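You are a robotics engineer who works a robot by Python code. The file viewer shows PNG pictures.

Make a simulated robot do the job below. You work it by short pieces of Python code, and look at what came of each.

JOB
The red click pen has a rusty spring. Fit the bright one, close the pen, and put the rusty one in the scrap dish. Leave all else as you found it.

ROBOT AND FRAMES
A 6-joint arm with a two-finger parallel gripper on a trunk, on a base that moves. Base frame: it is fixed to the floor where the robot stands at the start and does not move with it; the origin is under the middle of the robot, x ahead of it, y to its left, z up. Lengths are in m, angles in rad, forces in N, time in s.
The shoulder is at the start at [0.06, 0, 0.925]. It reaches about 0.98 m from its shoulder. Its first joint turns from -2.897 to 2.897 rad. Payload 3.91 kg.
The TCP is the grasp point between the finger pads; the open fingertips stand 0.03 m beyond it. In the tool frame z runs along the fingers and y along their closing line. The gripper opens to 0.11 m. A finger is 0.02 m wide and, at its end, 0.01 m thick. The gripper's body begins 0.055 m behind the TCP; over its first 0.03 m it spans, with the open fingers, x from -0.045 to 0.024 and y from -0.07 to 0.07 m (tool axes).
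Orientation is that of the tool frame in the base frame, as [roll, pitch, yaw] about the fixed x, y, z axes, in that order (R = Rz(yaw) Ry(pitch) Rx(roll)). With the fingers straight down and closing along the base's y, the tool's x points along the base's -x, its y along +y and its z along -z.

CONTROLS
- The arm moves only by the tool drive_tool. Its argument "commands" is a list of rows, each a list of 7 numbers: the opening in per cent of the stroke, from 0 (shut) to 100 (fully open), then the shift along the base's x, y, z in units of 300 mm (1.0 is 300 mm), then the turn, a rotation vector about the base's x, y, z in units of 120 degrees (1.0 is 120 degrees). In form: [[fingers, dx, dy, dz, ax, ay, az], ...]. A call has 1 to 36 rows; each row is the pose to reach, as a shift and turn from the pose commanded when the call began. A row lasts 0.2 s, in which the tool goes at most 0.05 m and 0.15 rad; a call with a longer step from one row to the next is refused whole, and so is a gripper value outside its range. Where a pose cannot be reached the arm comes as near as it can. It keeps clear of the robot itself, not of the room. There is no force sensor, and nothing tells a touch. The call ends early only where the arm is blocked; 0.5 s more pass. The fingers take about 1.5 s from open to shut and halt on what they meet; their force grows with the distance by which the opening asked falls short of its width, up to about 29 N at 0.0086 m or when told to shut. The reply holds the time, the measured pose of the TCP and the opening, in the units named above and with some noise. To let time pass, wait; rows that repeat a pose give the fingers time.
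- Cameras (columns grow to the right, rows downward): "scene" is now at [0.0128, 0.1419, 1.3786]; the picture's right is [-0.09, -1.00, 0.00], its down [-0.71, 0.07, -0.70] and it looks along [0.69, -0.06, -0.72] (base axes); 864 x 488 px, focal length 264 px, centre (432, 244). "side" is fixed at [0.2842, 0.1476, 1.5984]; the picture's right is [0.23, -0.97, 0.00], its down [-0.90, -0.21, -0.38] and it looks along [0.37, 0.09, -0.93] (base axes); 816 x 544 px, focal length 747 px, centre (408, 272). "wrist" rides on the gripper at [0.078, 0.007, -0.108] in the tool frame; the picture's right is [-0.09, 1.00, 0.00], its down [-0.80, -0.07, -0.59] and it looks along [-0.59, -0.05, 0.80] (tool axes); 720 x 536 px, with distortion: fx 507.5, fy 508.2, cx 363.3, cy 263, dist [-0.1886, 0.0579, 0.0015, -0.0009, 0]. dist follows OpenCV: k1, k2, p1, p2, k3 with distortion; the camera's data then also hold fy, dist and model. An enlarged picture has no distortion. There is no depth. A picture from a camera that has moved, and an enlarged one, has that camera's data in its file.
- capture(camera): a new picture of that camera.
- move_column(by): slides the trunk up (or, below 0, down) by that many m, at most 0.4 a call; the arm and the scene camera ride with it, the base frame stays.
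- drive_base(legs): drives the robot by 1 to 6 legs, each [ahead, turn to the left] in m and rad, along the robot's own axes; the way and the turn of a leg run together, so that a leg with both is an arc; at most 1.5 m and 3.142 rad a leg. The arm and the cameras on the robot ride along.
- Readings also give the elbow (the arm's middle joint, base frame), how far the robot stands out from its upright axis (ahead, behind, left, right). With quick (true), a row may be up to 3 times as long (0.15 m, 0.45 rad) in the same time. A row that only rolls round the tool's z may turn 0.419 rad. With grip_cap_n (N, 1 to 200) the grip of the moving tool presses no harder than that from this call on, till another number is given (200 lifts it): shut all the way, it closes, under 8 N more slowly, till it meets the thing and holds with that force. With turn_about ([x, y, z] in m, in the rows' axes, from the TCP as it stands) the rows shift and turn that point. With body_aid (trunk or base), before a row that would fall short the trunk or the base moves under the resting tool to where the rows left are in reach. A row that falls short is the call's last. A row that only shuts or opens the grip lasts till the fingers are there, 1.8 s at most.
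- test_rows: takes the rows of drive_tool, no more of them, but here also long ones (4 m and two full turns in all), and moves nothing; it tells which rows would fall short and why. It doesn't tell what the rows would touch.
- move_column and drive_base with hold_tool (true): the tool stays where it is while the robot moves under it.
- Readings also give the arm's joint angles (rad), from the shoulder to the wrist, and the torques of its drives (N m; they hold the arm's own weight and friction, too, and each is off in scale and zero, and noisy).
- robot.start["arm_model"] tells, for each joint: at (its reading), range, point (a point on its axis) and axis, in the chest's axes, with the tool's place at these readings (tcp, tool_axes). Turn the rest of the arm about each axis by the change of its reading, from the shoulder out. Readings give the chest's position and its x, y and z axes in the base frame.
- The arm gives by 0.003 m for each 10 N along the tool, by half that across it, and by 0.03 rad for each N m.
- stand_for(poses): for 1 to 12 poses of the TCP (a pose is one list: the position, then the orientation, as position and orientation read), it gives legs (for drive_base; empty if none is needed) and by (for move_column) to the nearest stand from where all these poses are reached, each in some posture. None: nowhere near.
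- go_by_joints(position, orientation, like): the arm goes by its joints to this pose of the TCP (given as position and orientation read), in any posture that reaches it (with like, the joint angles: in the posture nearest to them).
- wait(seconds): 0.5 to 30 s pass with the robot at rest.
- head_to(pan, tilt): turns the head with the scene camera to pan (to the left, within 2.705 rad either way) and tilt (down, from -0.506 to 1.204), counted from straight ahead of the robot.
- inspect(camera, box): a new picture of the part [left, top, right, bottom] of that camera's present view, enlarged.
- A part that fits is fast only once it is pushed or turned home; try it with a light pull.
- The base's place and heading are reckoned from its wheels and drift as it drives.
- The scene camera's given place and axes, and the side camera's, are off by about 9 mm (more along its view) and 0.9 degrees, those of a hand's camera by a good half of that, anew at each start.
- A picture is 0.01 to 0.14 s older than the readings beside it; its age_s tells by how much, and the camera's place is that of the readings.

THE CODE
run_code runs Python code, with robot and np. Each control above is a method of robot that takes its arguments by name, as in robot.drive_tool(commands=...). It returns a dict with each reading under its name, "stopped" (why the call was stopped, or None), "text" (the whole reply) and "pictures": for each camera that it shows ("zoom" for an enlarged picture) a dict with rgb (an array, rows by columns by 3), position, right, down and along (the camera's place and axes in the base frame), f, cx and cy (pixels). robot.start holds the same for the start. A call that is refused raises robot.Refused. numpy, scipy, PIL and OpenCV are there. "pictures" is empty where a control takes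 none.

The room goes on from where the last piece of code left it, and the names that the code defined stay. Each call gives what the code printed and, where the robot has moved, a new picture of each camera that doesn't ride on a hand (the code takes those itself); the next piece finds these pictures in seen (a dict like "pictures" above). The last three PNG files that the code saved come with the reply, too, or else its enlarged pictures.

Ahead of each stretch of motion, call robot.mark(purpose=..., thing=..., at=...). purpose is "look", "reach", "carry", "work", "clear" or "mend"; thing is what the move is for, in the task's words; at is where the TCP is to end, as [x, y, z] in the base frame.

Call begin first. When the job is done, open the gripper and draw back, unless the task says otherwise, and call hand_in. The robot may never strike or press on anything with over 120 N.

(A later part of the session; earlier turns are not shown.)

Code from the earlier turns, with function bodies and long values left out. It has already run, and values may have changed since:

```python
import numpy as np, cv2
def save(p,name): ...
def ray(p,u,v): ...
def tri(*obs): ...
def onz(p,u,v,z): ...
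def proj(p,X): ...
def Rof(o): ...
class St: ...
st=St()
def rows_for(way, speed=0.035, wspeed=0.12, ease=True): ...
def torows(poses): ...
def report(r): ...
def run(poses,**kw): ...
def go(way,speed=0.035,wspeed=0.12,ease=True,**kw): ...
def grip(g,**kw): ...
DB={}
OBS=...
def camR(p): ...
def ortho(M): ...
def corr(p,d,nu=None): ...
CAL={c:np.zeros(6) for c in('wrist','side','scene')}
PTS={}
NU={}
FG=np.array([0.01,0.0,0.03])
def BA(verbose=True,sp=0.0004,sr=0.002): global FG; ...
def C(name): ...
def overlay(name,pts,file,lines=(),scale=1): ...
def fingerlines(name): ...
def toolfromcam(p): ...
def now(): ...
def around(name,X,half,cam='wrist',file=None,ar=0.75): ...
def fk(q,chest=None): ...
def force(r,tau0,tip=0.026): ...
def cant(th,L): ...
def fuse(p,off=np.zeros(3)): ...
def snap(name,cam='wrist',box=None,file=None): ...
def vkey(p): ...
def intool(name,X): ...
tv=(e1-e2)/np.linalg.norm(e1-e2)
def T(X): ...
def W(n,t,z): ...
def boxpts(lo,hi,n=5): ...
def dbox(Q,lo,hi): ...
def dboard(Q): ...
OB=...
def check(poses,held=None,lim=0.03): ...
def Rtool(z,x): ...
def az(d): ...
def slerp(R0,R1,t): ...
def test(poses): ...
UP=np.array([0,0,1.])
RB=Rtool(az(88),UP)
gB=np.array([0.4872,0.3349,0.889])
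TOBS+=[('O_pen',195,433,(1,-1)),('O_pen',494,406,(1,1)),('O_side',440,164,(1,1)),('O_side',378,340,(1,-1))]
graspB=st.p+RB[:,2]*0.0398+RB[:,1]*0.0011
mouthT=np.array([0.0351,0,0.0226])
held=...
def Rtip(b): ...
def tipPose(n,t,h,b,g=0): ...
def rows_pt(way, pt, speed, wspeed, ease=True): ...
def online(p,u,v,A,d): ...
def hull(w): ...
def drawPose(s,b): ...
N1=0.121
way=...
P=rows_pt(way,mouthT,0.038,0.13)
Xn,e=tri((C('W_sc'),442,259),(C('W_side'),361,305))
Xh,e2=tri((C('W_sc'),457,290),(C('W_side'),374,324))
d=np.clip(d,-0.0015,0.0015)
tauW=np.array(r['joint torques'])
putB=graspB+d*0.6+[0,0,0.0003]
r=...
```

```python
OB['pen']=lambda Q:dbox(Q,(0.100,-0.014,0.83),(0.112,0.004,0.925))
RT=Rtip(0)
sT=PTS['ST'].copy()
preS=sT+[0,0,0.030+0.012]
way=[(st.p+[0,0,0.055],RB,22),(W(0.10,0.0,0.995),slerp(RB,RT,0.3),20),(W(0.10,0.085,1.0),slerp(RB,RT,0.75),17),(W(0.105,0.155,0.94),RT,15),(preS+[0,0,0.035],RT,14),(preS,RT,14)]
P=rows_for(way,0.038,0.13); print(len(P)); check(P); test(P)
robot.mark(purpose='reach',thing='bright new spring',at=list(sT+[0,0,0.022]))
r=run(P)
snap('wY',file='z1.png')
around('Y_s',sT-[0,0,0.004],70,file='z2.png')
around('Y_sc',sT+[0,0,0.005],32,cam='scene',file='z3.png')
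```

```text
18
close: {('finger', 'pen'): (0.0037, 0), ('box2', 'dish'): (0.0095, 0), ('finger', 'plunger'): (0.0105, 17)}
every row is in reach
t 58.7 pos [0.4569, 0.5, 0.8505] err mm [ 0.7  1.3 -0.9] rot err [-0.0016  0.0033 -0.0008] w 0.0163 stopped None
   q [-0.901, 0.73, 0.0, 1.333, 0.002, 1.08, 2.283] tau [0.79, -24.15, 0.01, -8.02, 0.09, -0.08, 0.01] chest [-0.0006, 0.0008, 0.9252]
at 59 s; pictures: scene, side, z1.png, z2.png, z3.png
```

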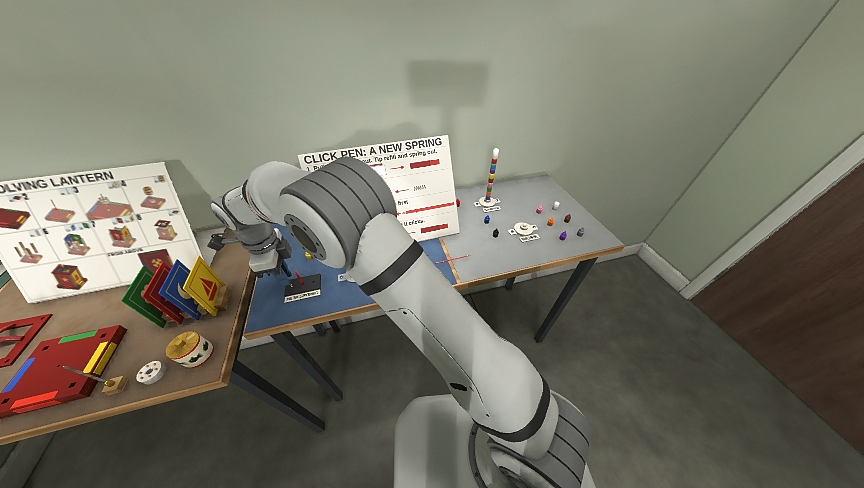

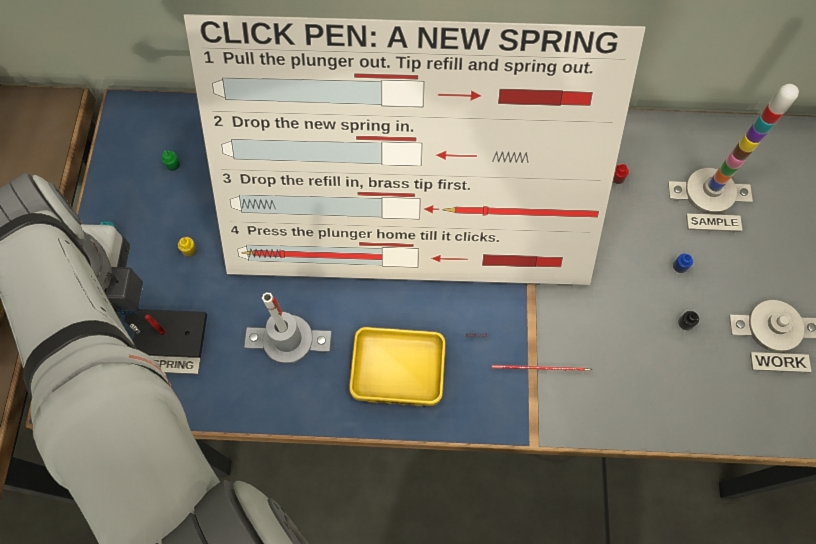

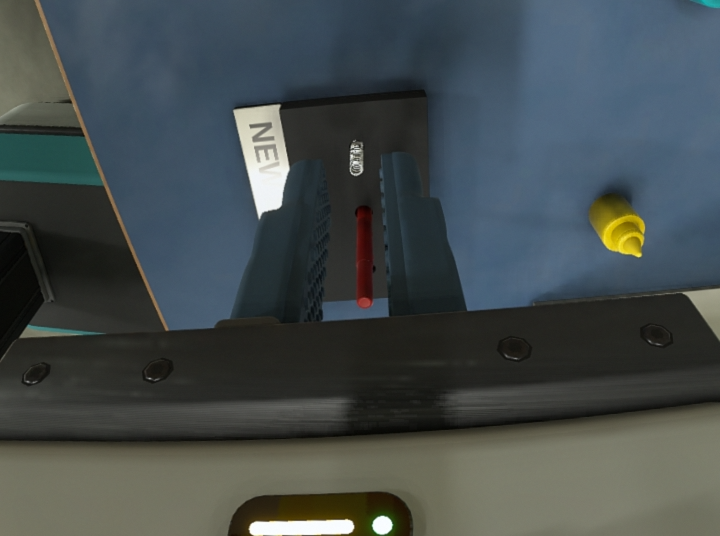

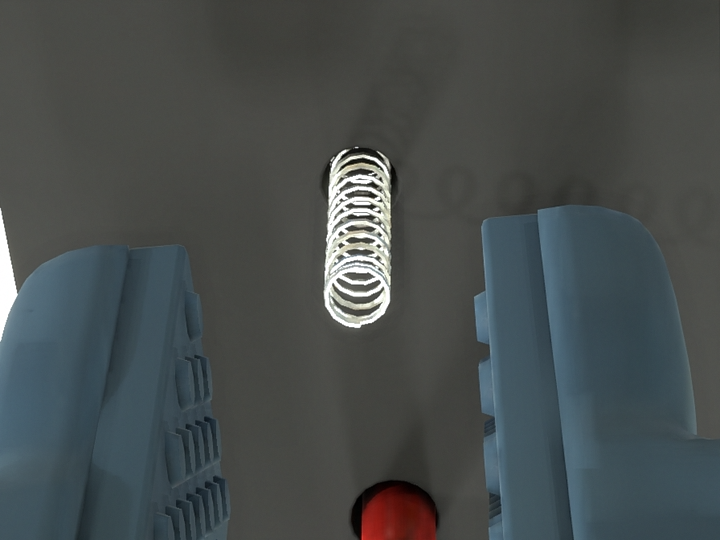

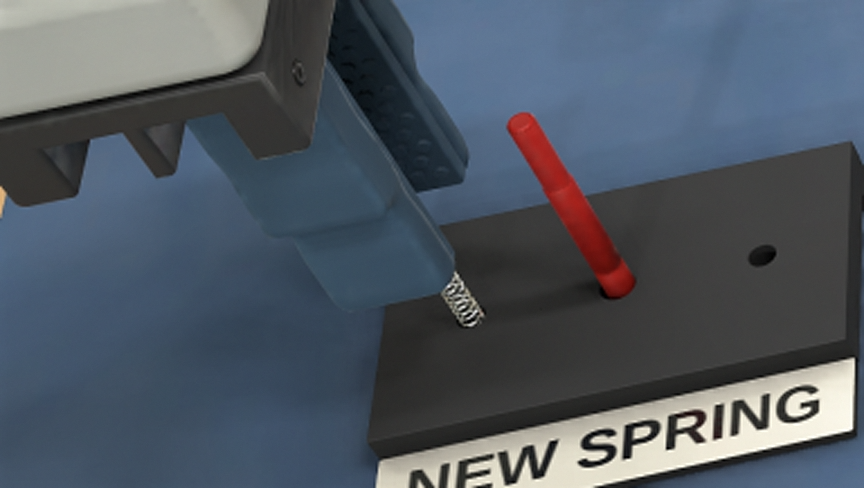

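```python
OBS['ST']+=[('Y_s',357,296)]
TOBS+=[('Y_s',185,244,(1,-1)),('Y_s',481,220,(1,1))]
BA(verbose=False,sp=0.0005,sr=0.001); print(CAL, PTS['ST'], intool('Y_s',PTS['ST']), NU[vkey(DB['Y_s'])])
snap('Y_mouth','side',[245,280,315,345],file='z1.png')
snap('Y_mat','side',[455,310,605,395],file='z2.png')
snap('Y_mat_sc','scene',[415,238,475,274],file='z3.png')
```

```text
{'wrist': array([ 0.0022,  0.004 , -0.0004, -0.0078,  0.0013,  0.0031]), 'side': array([-0.0028,  0.0067,  0.0066, -0.003 ,  0.0036,  0.0024]), 'scene': array([-0.0063,  0.0035, -0.0025,  0.0036, -0.0158, -0.0017])} [0.4562 0.4986 0.8095] [-0.0005  0.0003  0.0418] [-0.0002  0.0001 -0.0001  0.      0.     -0.    ]
at 59 s; pictures: z1.png, z2.png, z3.png
```

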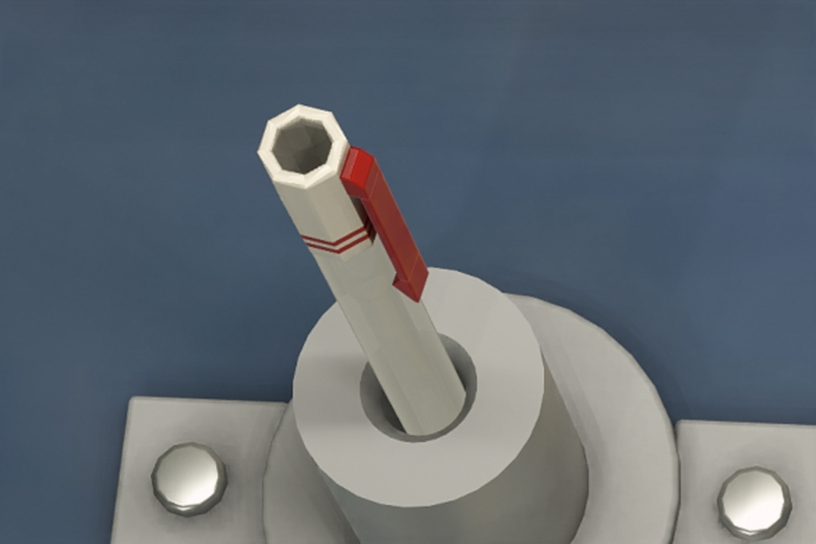

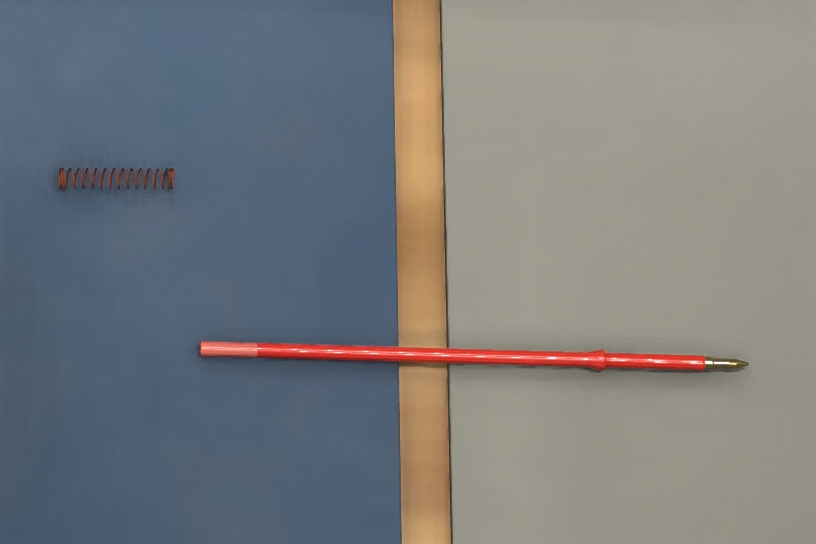

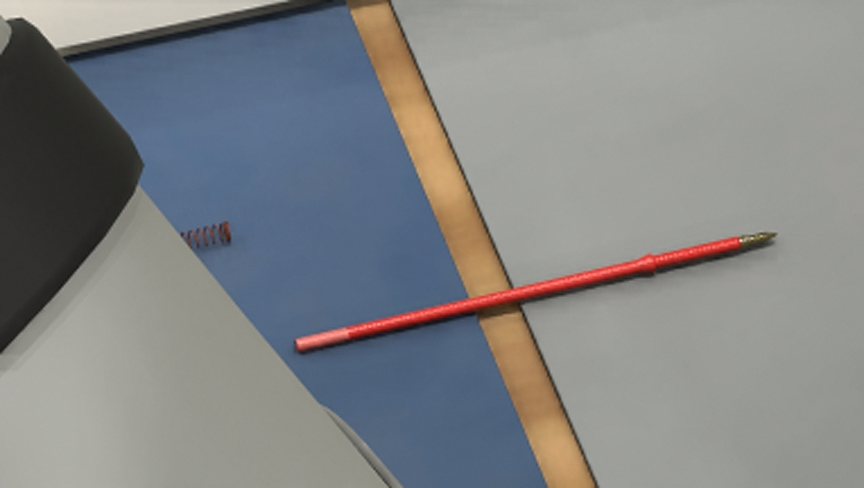

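```python
gS=st.p+RT@np.array([-0.0005,0.0003,0.0197])
robot.mark(purpose='reach',thing='bright new spring',at=list(gS))
r=go([(gS,RT,10.5)],speed=0.012)
GS=1.8
r=grip(GS,grip_cap_n=10)
snap('Z_s',box=[295,120,425,220],file='z1.png')
around('Z_sc',sT+[0,0,0.005],32,cam='scene',file='z2.png')
```

```text
t 59.9 pos [0.4576, 0.4993, 0.832] err mm [1.  1.  0.3] rot err [-0.0016  0.0033 -0.0008] w 0.0111 stopped None
   q [-0.899, 0.749, 0.0, 1.353, 0.002, 1.042, 2.281] tau [1.16, -24.25, 0.2, -8.11, 0.05, 0.0, 0.07] chest [-0.0006, 0.0008, 0.9251]
t 60.7 pos [0.4577, 0.4994, 0.8318] err mm [1.1 1.1 0.1] rot err [-0.0016  0.0033 -0.0008] w 0.0038 stopped None
   q [-0.899, 0.75, 0.0, 1.353, 0.002, 1.042, 2.281] tau [0.76, -24.21, 0.14, -7.99, 0.06, -0.01, 0.05] chest [-0.0006, 0.0008, 0.9251]
at 61 s; pictures: scene, side, z1.png, z2.png
```

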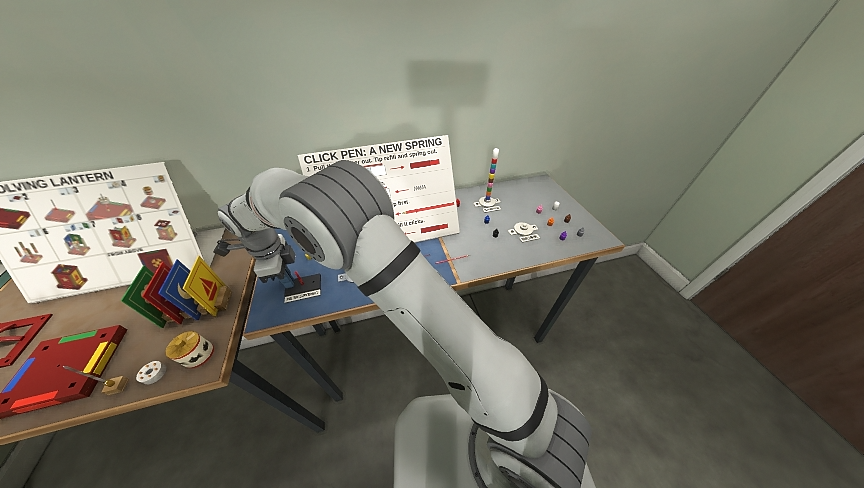

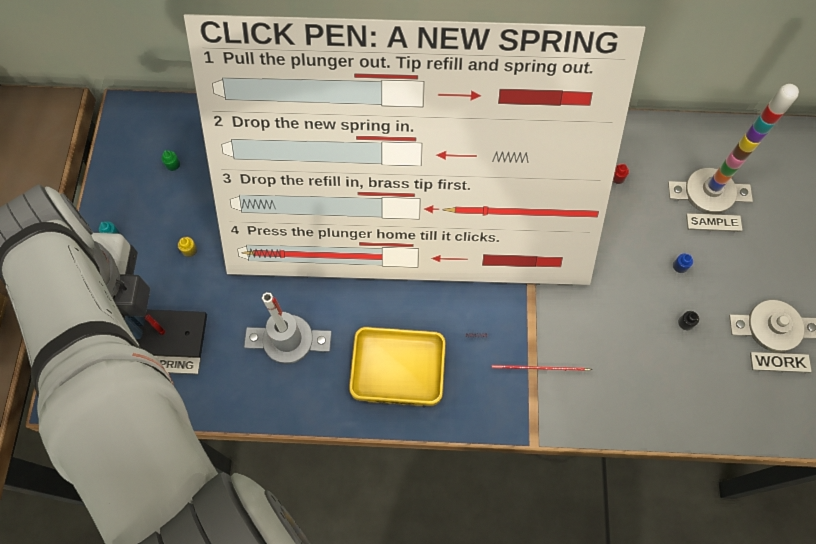

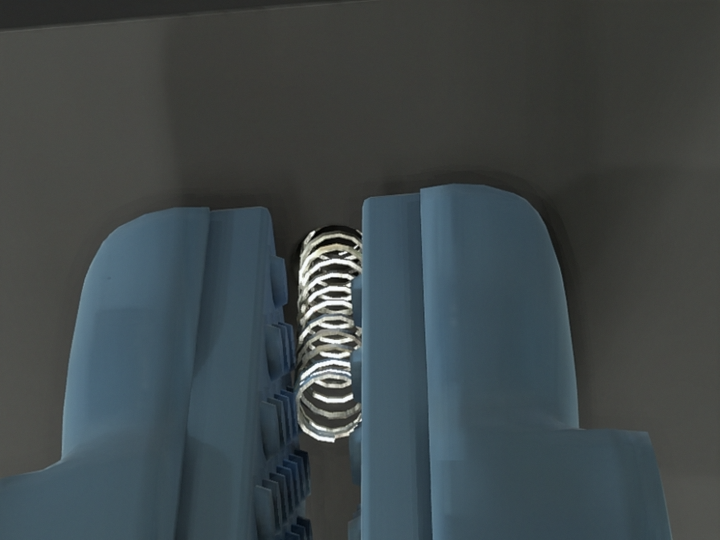

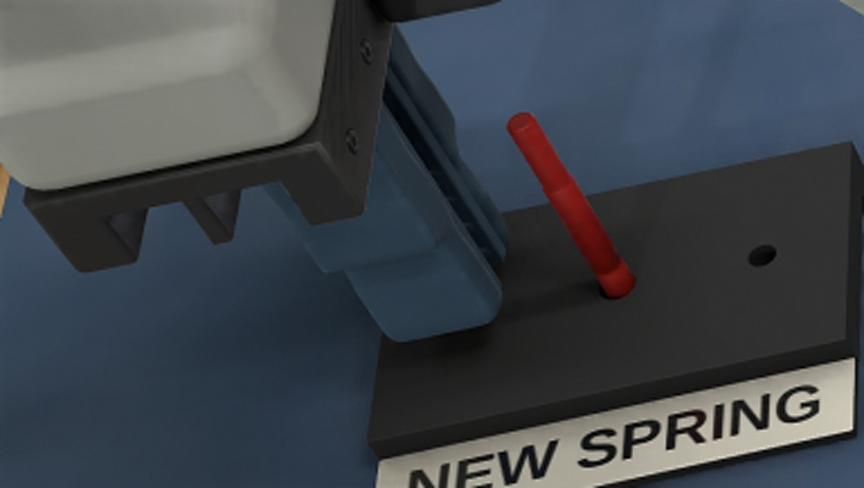

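```python
M1=onz(C('Y_mouth'),302,146,0.9238); print(M1, onz(C('M_mouth'),284,134,0.9238), PTS['MO'])
M1=M1+(PTS['MO']-onz(C('M_mouth'),284,134,PTS['MO'][2]))
sprT=np.array([0,0,0.0456])
tg=M1-RT@sprT
way=[(gS+[0,0,0.02],RT,GS),(gS+[0,0,0.085],RT,GS),(W(0.106,0.11,0.985),RT,GS),(tg+tv*0.025+[0,0,0.028],RT,GS),(tg+[0,0,0.018],RT,GS),(tg+[0,0,0.007],RT,GS)]
P=rows_for(way,0.033,0.13); print(len(P)); check(P,np.array([sprT]))
robot.mark(purpose='carry',thing='bright new spring, into the barrel',at=list(tg-[0,0,0.012]))
r=run(P)
snap('a_s',box=[295,110,425,210],file='z1.png')
around('a_sc',M1+[0,0,0.008],26,cam='scene',file='z2.png')
```

```text
[0.4865 0.3331 0.9238] [0.4874 0.3355 0.9238] [0.4872 0.3353 0.9241]
12
close: {('finger', 'plunger'): (0.0098, 0), ('finger', 'block'): (0.0247, 0), ('held', 'table'): (0.0191, 0), ('held', 'plunger'): (0.0218, 1), ('held', 'block'): (0.0091, 0), ('held', 'pen'): (0.0058, 11), ('finger', 'pen'): (0.0214, 11)}
t 63.6 pos [0.4865, 0.3316, 0.977] err mm [ 0.1 -1.4  0.6] rot err [-0.0016  0.0033 -0.0008] w 0.0038 stopped None
   q [-0.661, 0.379, 0.0, 1.567, 0.0, 1.199, 2.044] tau [0.47, -17.95, 0.13, -8.45, -0.01, 0.08, 0.11] chest [-0.0006, 0.0007, 0.9252]
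at 64 s; pictures: scene, side, z1.png, z2.png
```

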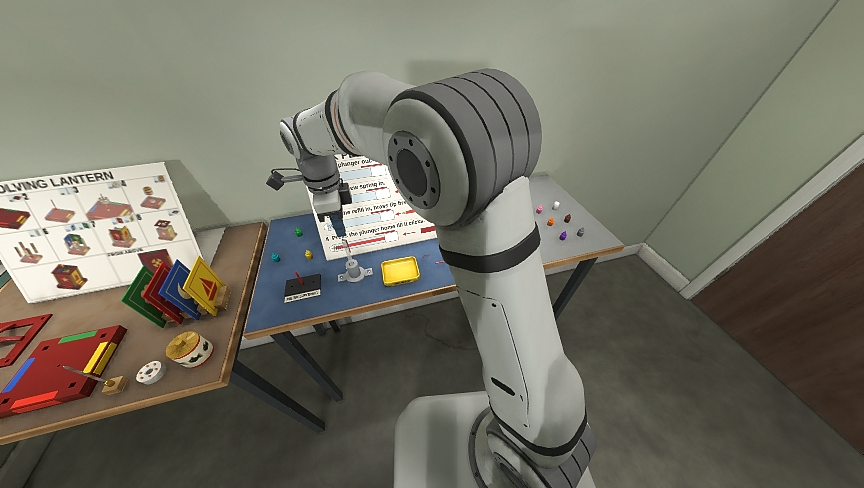

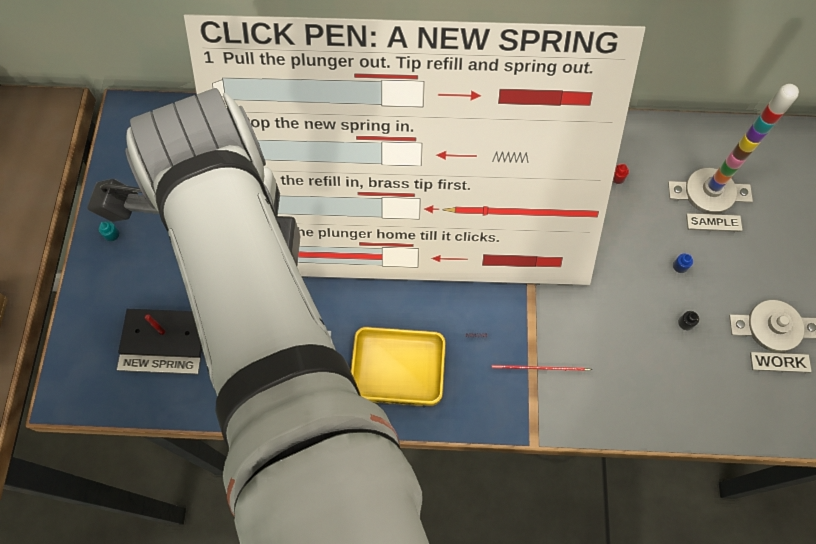

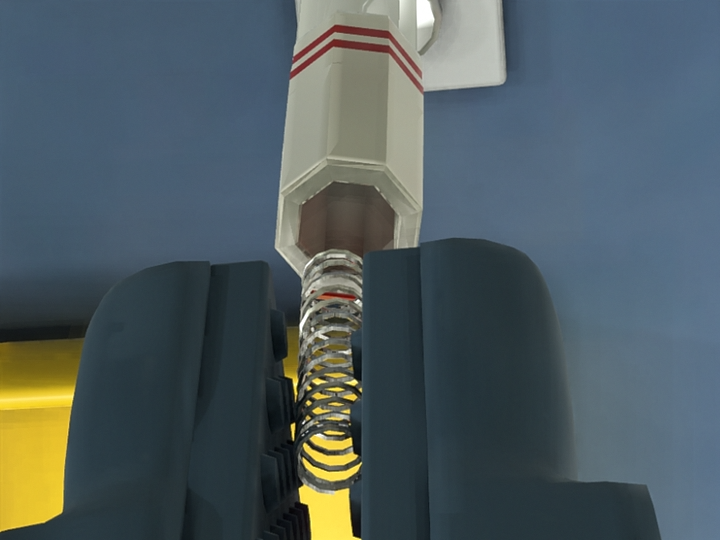

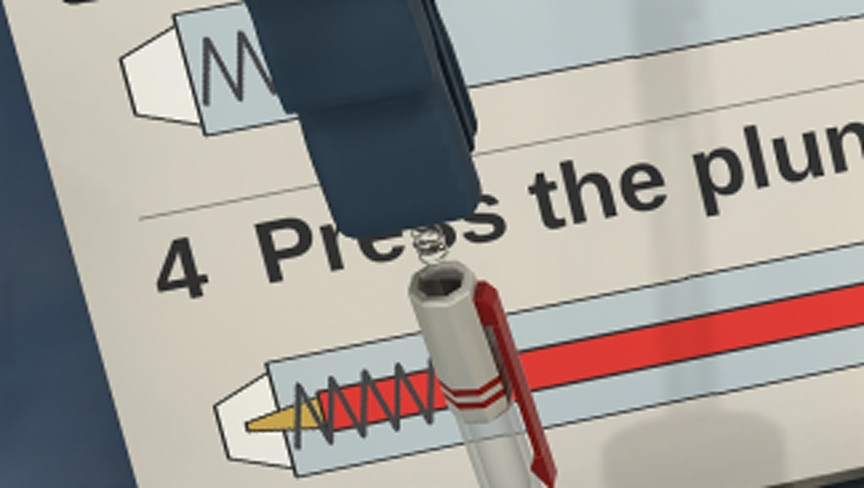

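```python
Xm,e=tri((C('a_s'),349,228.5),(C('a_sc'),441,284)); Xs,e2=tri((C('a_s'),333,279),(C('a_sc'),431,254))
print(Xm,e,intool('a_s',Xm)); print(Xs,e2,intool('a_s',Xs)); print('d',Xm-Xs)
print(tri((C('a_s'),349,228.5),(C('a_sc'),441,284),(C('Y_mouth'),302,146)))
def attoolz(name,u,v,z):
    o,d=ray(C(name),u,v); a=intool(name,o); b=intool(name,o+d)-a; return a+b*(z-a[2])/b[2]
print(attoolz('a_s',333,279,0.0456),attoolz('a_s',330,460,0.0221),attoolz('a_s',349,228.5,0.0526))
```

```text
[0.487  0.3332 0.923 ] [0.0001, 0.0001] [0.0004 0.001  0.0535]
[0.4861 0.3328 0.9302] [0.0002, 0.0002] [ 0.0002 -0.      0.0463]
d [ 0.0009  0.0004 -0.0072]
(array([0.4869, 0.3332, 0.923 ]), [0.0001, 0.0002, 0.0002])
[ 0.0007 -0.0001  0.0456] [ 0.0007 -0.      0.0221] [0.0009 0.0009 0.0526]
at 64 s; pictures: none, as the robot has not moved
```

```python
q0=st.p+np.array([0.0009,0.0004,0])
robot.mark(purpose='carry',thing='bright new spring, into the barrel',at=list(q0-[0,0,0.020]))
r=go([(q0-[0,0,0.004],RT,GS),(q0+[0,0.0001,-0.020],RT,GS)],speed=0.007)
snap('b_s',box=[295,110,425,210],file='z1.png')
around('b_sc',M1-[0,0,0.02],40,cam='scene',file='z2.png')
```

```text
t 64.9 pos [0.4878, 0.3348, 0.9582] err mm [0.5 1.3 1.8] rot err [-0.0016  0.0033 -0.0008] w 0.0038 stopped None
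   q [-0.663, 0.398, 0.0, 1.593, 0.0, 1.154, 2.047] tau [0.43, -18.02, 0.15, -8.1, 0.05, -0.09, 0.03] chest [-0.0006, 0.0008, 0.9251]
at 65 s; pictures: scene, side, z1.png, z2.png
```

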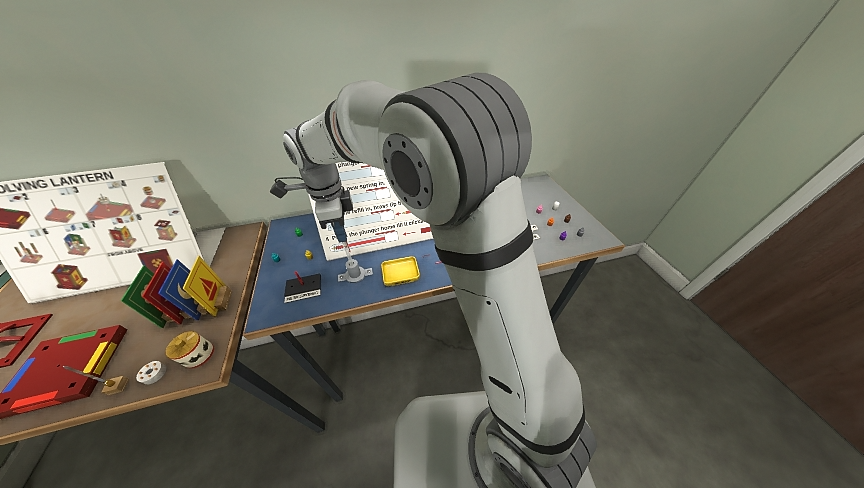

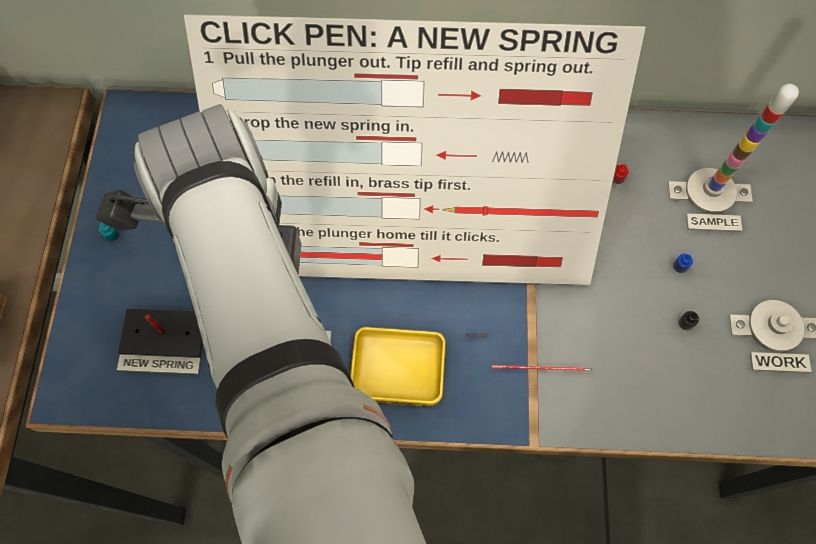

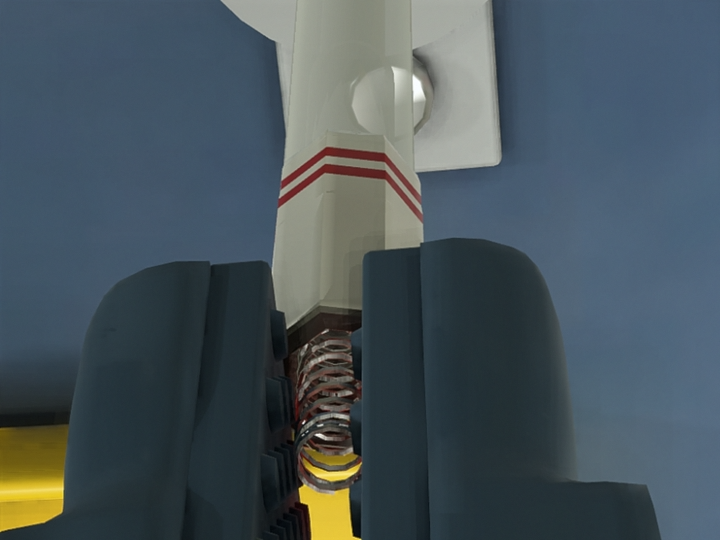

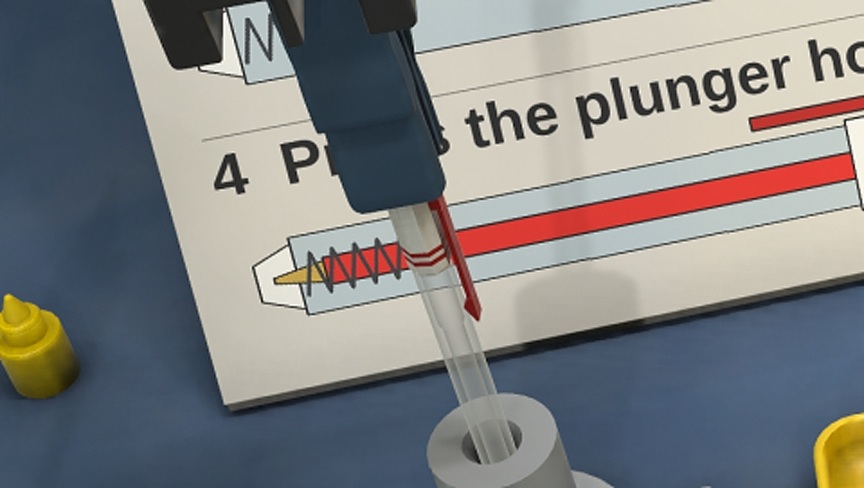

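```python
robot.mark(purpose='clear',thing='bright new spring, dropped into the barrel',at=list(st.p))
r=grip(14)
snap('c_s',box=[280,60,440,230],file='z1.png')
around('c_sc',M1-[0,0,0.04],45,cam='scene',file='z2.png')
# refill and rusty spring on the mat
Ra,e=tri((C('Y_mat'),200,349),(C('Y_mat_sc'),295,346),(C('V_m'),80,175)); Rb,e2=tri((C('Y_mat'),749,364),(C('Y_mat_sc'),777,235),(C('U_m'),356,146)); print(Ra,T(Ra),e,Rb,T(Rb),e2,np.linalg.norm(Ra-Rb))
Sb,e=tri((C('Y_mat'),174,179),(C('Y_mat_sc'),229,232),(C('V_m'),335,120)); print(Sb,T(Sb),e)
Sa=onz(C('Y_mat'),59,179,Sb[2]); print(Sa,T(Sa))
```

```text
t 65.7 pos [0.488, 0.335, 0.9578] err mm [0.7 1.5 1.4] rot err [-0.0016  0.0033 -0.0008] w 0.0159 stopped None
   q [-0.663, 0.4, 0.0, 1.593, 0.0, 1.154, 2.047] tau [0.64, -18.47, 0.24, -8.37, 0.06, -0.01, 0.05] chest [-0.0006, 0.0008, 0.9251]
[0.5095 0.1057 0.7832] [ 0.0859 -0.2288  0.7832] [0.0006, 0.0002, 0.0005] [ 0.5309 -0.0038  0.7849] [ 0.0866 -0.3404  0.7849] [0.0006, 0.0003, 0.0009] 0.11164680788733646
[0.5436 0.1177 0.7835] [ 0.1216 -0.2234  0.7835] [0.0006, 0.0001, 0.0005]
[0.5376 0.1409 0.7835] [ 0.12   -0.1994  0.7835]
at 66 s; pictures: scene, side, z1.png, z2.png
```

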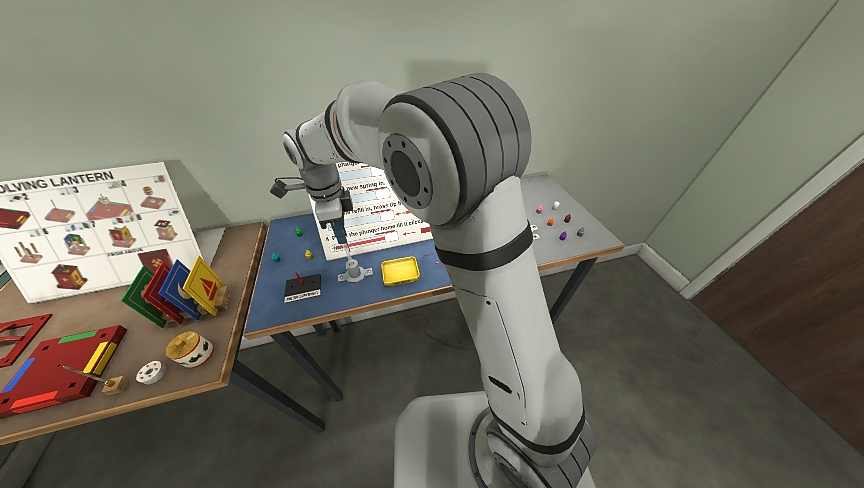

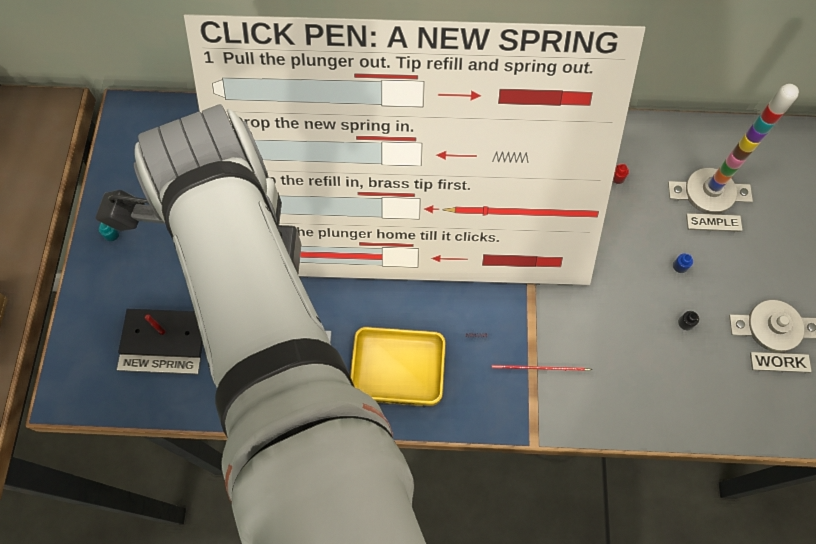

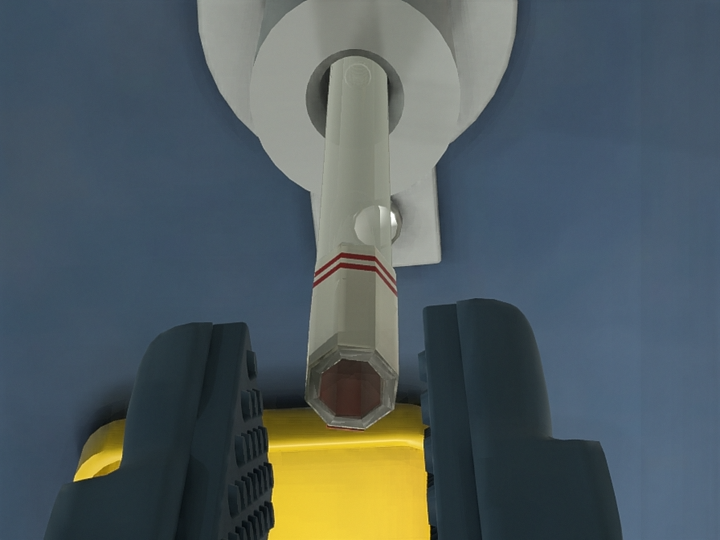

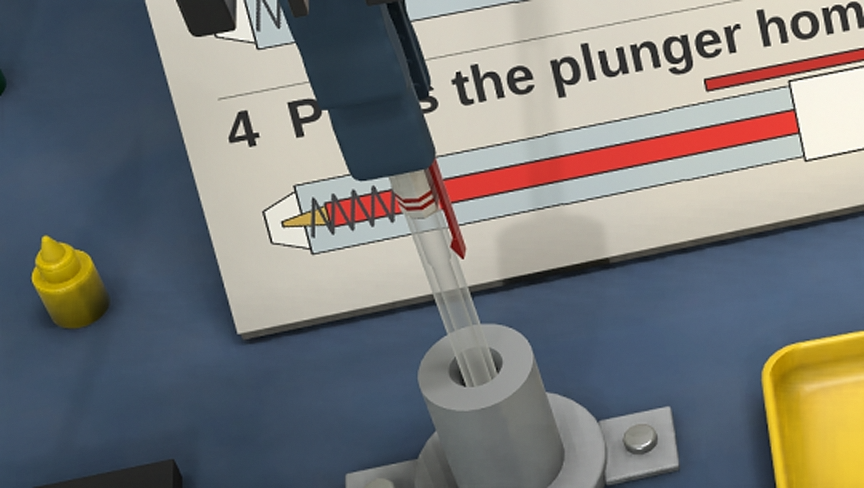

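```python
dR=(Ra-Rb); dR[2]=0; dR/=np.linalg.norm(dR)
RR=Rtool(-UP,dR)
gR=Ra-dR*0.021; gR[2]=0.7815+0.030
way=[(st.p+[0,0,0.018],RT,14),(W(0.10,-0.07,0.975),RT,14),(W(0.09,-0.19,0.92),RR,14),(gR+[0,0,0.04],RR,14),(gR+[0,0,0.010],RR,14)]
P=rows_for(way,0.036,0.13); print(len(P)); check(P)
robot.mark(purpose='reach',thing='refill',at=list(gR))
r=run(P)
snap('d_r',box=[255,60,455,260],file='z1.png')
snap('d_sc','scene',[415,238,475,274],file='z2.png')
snap('wd',file='z3.png')
```

```text
12
close: {('finger', 'pen'): (0.0174, 0), ('finger', 'table'): (0.0105, 11)}
t 68.5 pos [0.5123, 0.0856, 0.8211] err mm [-1.2  0.5 -0.4] rot err [ 0.0009 -0.0045  0.0016] w 0.0159 stopped None
   q [-0.188, 0.394, 0.0, 2.03, -0.002, 0.712, 1.564] tau [0.34, -16.65, 0.3, -6.88, -0.04, 0.01, 0.06] chest [-0.0006, 0.0008, 0.9252]
at 69 s; pictures: scene, side, z1.png, z2.png, z3.png
```

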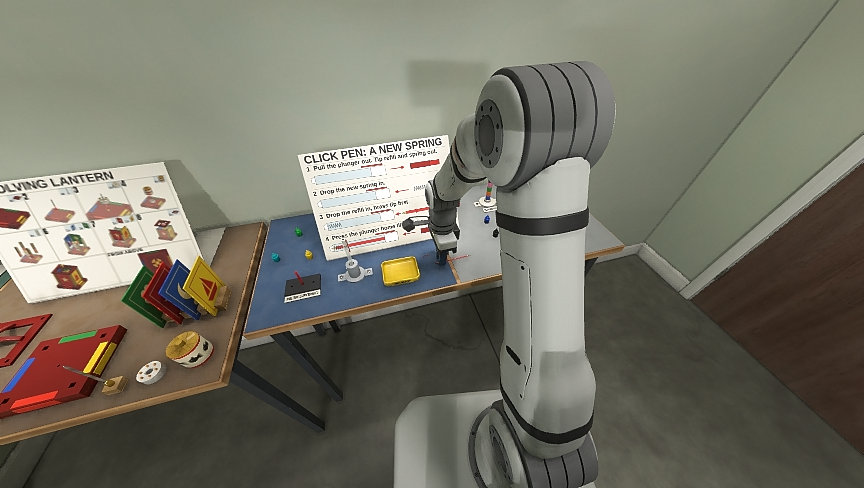

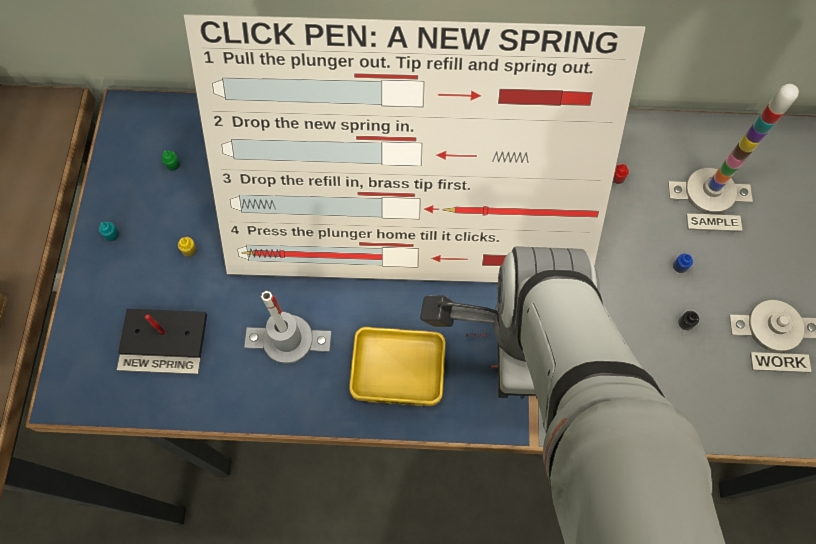

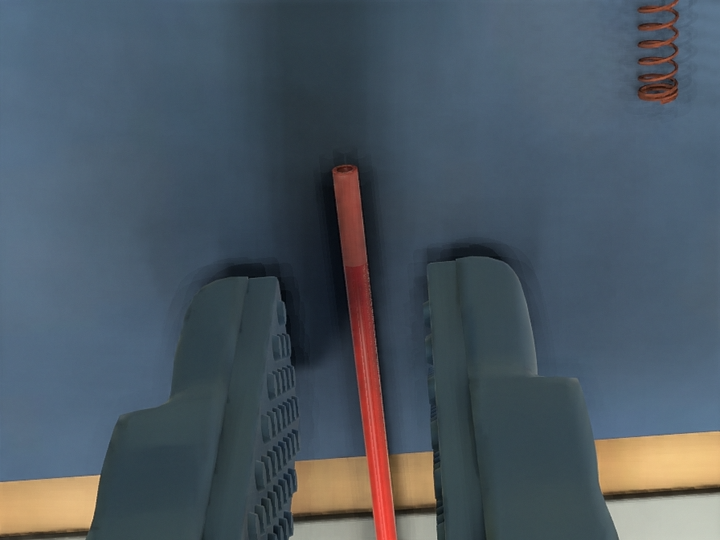

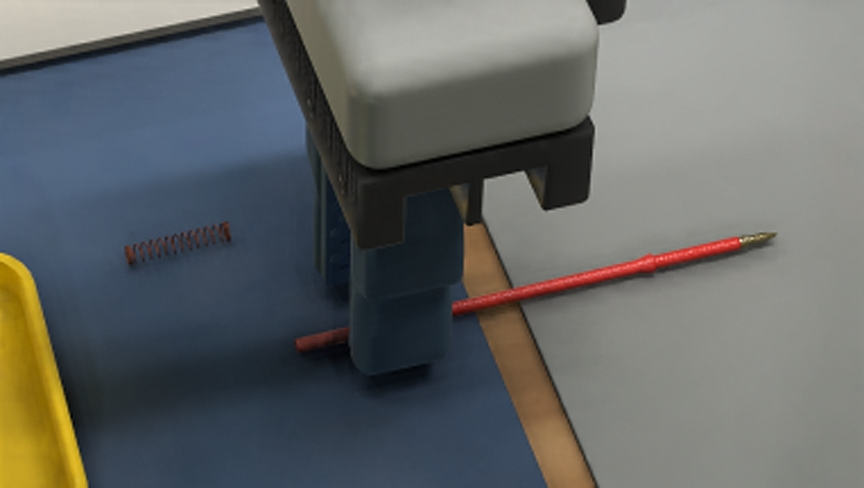

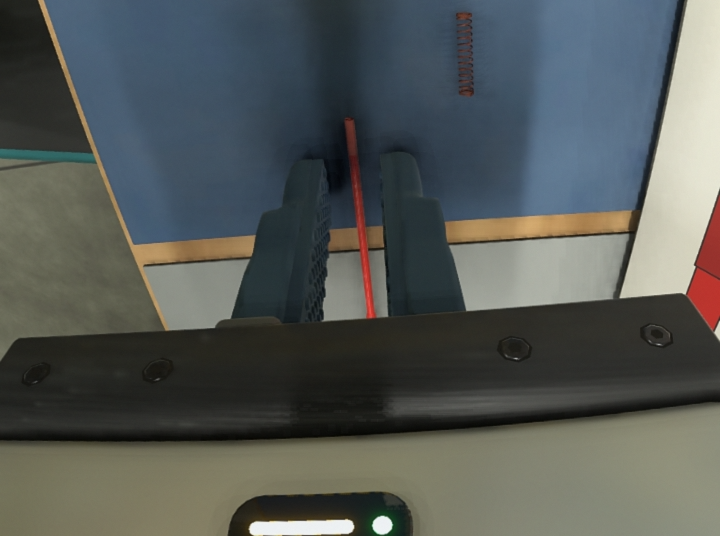

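```python
OBS['RA']=[('Y_mat',200,349),('Y_mat_sc',295,346),('V_m',80,175),('d_r',345,169)]
OBS['RT']=[('Y_mat',749,364),('Y_mat_sc',777,235),('U_m',356,146)]
OBS['SB']=[('Y_mat',174,179),('Y_mat_sc',229,232),('V_m',335,120),('d_r',658,95)]
OBS['RK']=[('Y_mat',258,350),('d_r',357,267),('V_m',112,236)]
BA(verbose=False,sp=0.0005,sr=0.001); print(CAL)
for k in('RA','RT','SB','RK'): print(k,PTS[k],intool('d_r',PTS[k]),[np.round(proj(C(a),PTS[k])-(u,v),1) for a,u,v in OBS[k]])
print(NU[vkey(DB['d_r'])],FG)
print(attoolz('d_r',386,530,0.0385))
```

```text
{'wrist': array([ 0.0023,  0.004 , -0.0006, -0.0084,  0.0009,  0.0023]), 'side': array([-0.0035,  0.0072,  0.0037, -0.0018,  0.0053,  0.0013]), 'scene': array([-0.0067,  0.0035, -0.0047,  0.0038, -0.014 , -0.0017])}
RA [0.5094 0.1047 0.7831] [0.0188 0.     0.0378] [array([-0.3, -0.4]), array([1. , 0.3]), array([0.1, 0.5]), array([-0.1, -0.7])]
RT [ 0.5315 -0.005   0.7841] [-0.0931  0.0002  0.0368] [array([0.1, 0.9]), array([-0.4, -0.4]), array([0.3, 0. ])]
SB [0.5438 0.1168 0.7833] [0.0239 0.0361 0.0378] [array([-0.4, -0.6]), array([-0.4,  0.5]), array([-0.1, -0.2]), array([-0. ,  0.6])]
RK [0.5119 0.0928 0.7836] [0.0066 0.0002 0.0374] [array([ 1.5, -0.7]), array([-0.1, -0.9]), array([-0.4,  0.2])]
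[-0.0003  0.0009 -0.0004  0.0001  0.     -0.0001] [0.0098 0.0008 0.0295]
[-0.0342  0.0001  0.0385]
at 69 s; pictures: none, as the robot has not moved
```

```python
taud=np.array(r['joint torques'])
gR=st.p-[0,0,0.0094]
robot.mark(purpose='reach',thing='refill',at=list(gR))
r=go([(gR,RR,10)],speed=0.006); print(force(r,taud))
r=grip(0,grip_cap_n=10); print(force(r,taud))
snap('e_r',box=[275,90,435,250],file='z1.png')
snap('e_sc','scene',[415,238,475,274],file='z2.png')
```

```text
t 69.7 pos [0.5132, 0.0847, 0.8126] err mm [-0.3 -0.4  0.5] rot err [-0.0011 -0.0049  0.0026] w 0.0113 stopped None
   q [-0.187, 0.408, 0.0, 2.035, -0.002, 0.693, 1.562] tau [0.72, -17.08, 0.28, -6.53, 0.03, 0.06, 0.08] chest [-0.0006, 0.0007, 0.9251]
[-0.3381  0.2231  0.1102]
t 70.5 pos [0.5134, 0.0847, 0.8124] err mm [-0.1 -0.4  0.3] rot err [-0.0011 -0.0049  0.0016] w 0.0023 stopped None
   q [-0.187, 0.41, 0.0, 2.035, -0.002, 0.693, 1.564] tau [0.43, -16.08, -0.17, -6.48, -0.02, 0.0, 0.08] chest [-0.0006, 0.0008, 0.9252]
[ 0.019   0.0903 -1.4061]
at 71 s; pictures: scene, side, z1.png, z2.png
```

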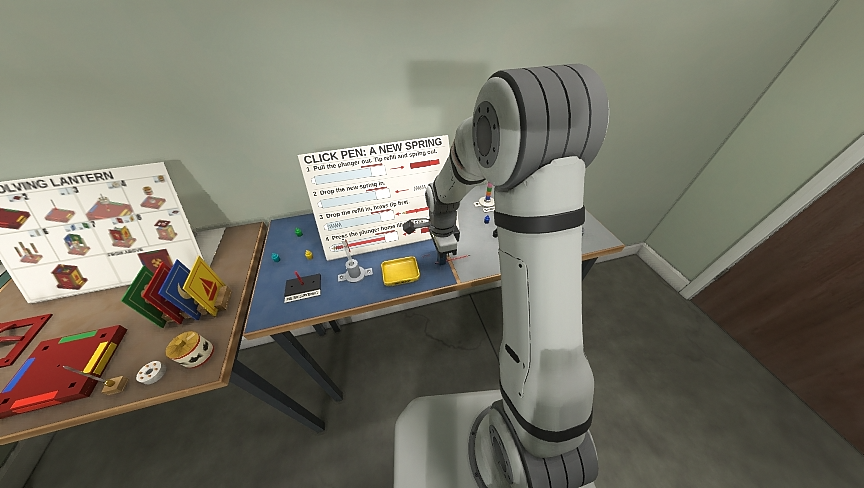

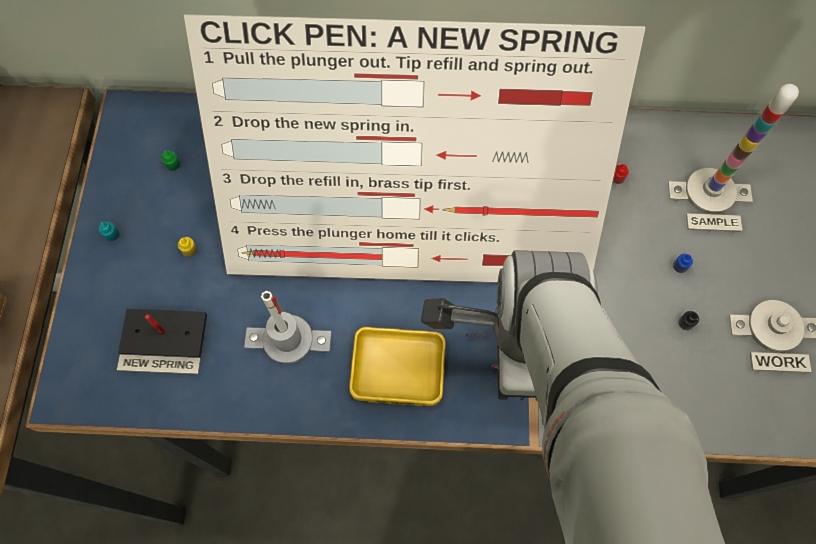

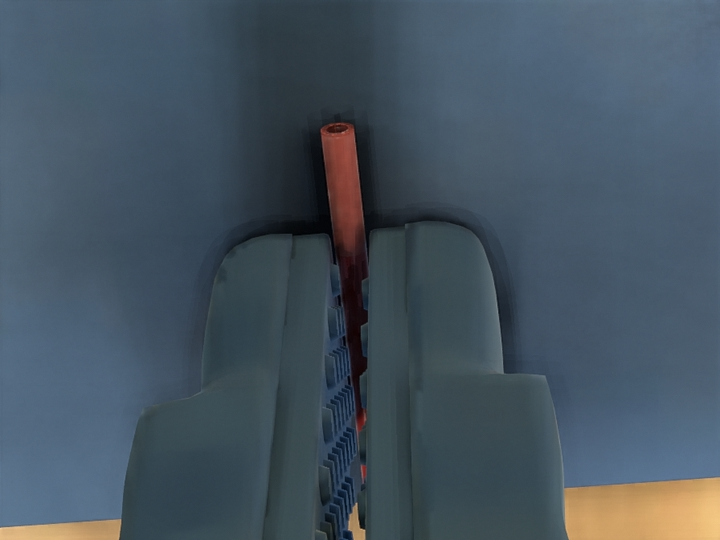

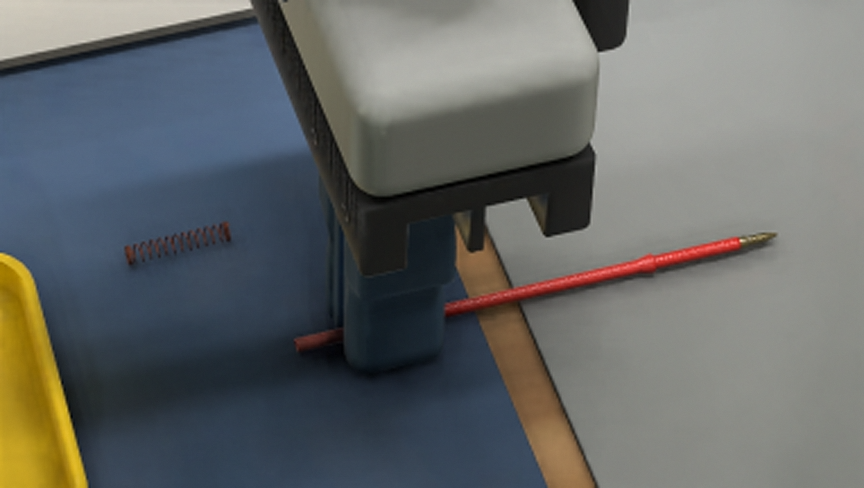

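```python
robot.mark(purpose='carry',thing='refill, to the barrel, brass tip first',at=[0.492,0.306,0.95])
r=go([(gR+[0,0,0.025],RR,0)],speed=0.014)
snap('f_r',box=[275,90,435,250],file='z1.png')
snap('f_sc','scene',[415,232,480,272],file='z2.png')
snap('f_mouth','side',[245,280,315,345],file='z3.png')
```

```text
t 71.7 pos [0.5147, 0.0866, 0.8376] err mm [1.2 1.5 0.5] rot err [-0.0011 -0.0049  0.0026] w 0.0023 stopped None
   q [-0.188, 0.367, 0.0, 2.014, -0.002, 0.757, 1.564] tau [1.26, -15.75, -0.05, -6.87, 0.03, 0.11, 0.03] chest [-0.0005, 0.0007, 0.9251]
at 72 s; pictures: scene, side, z1.png, z2.png, z3.png
```

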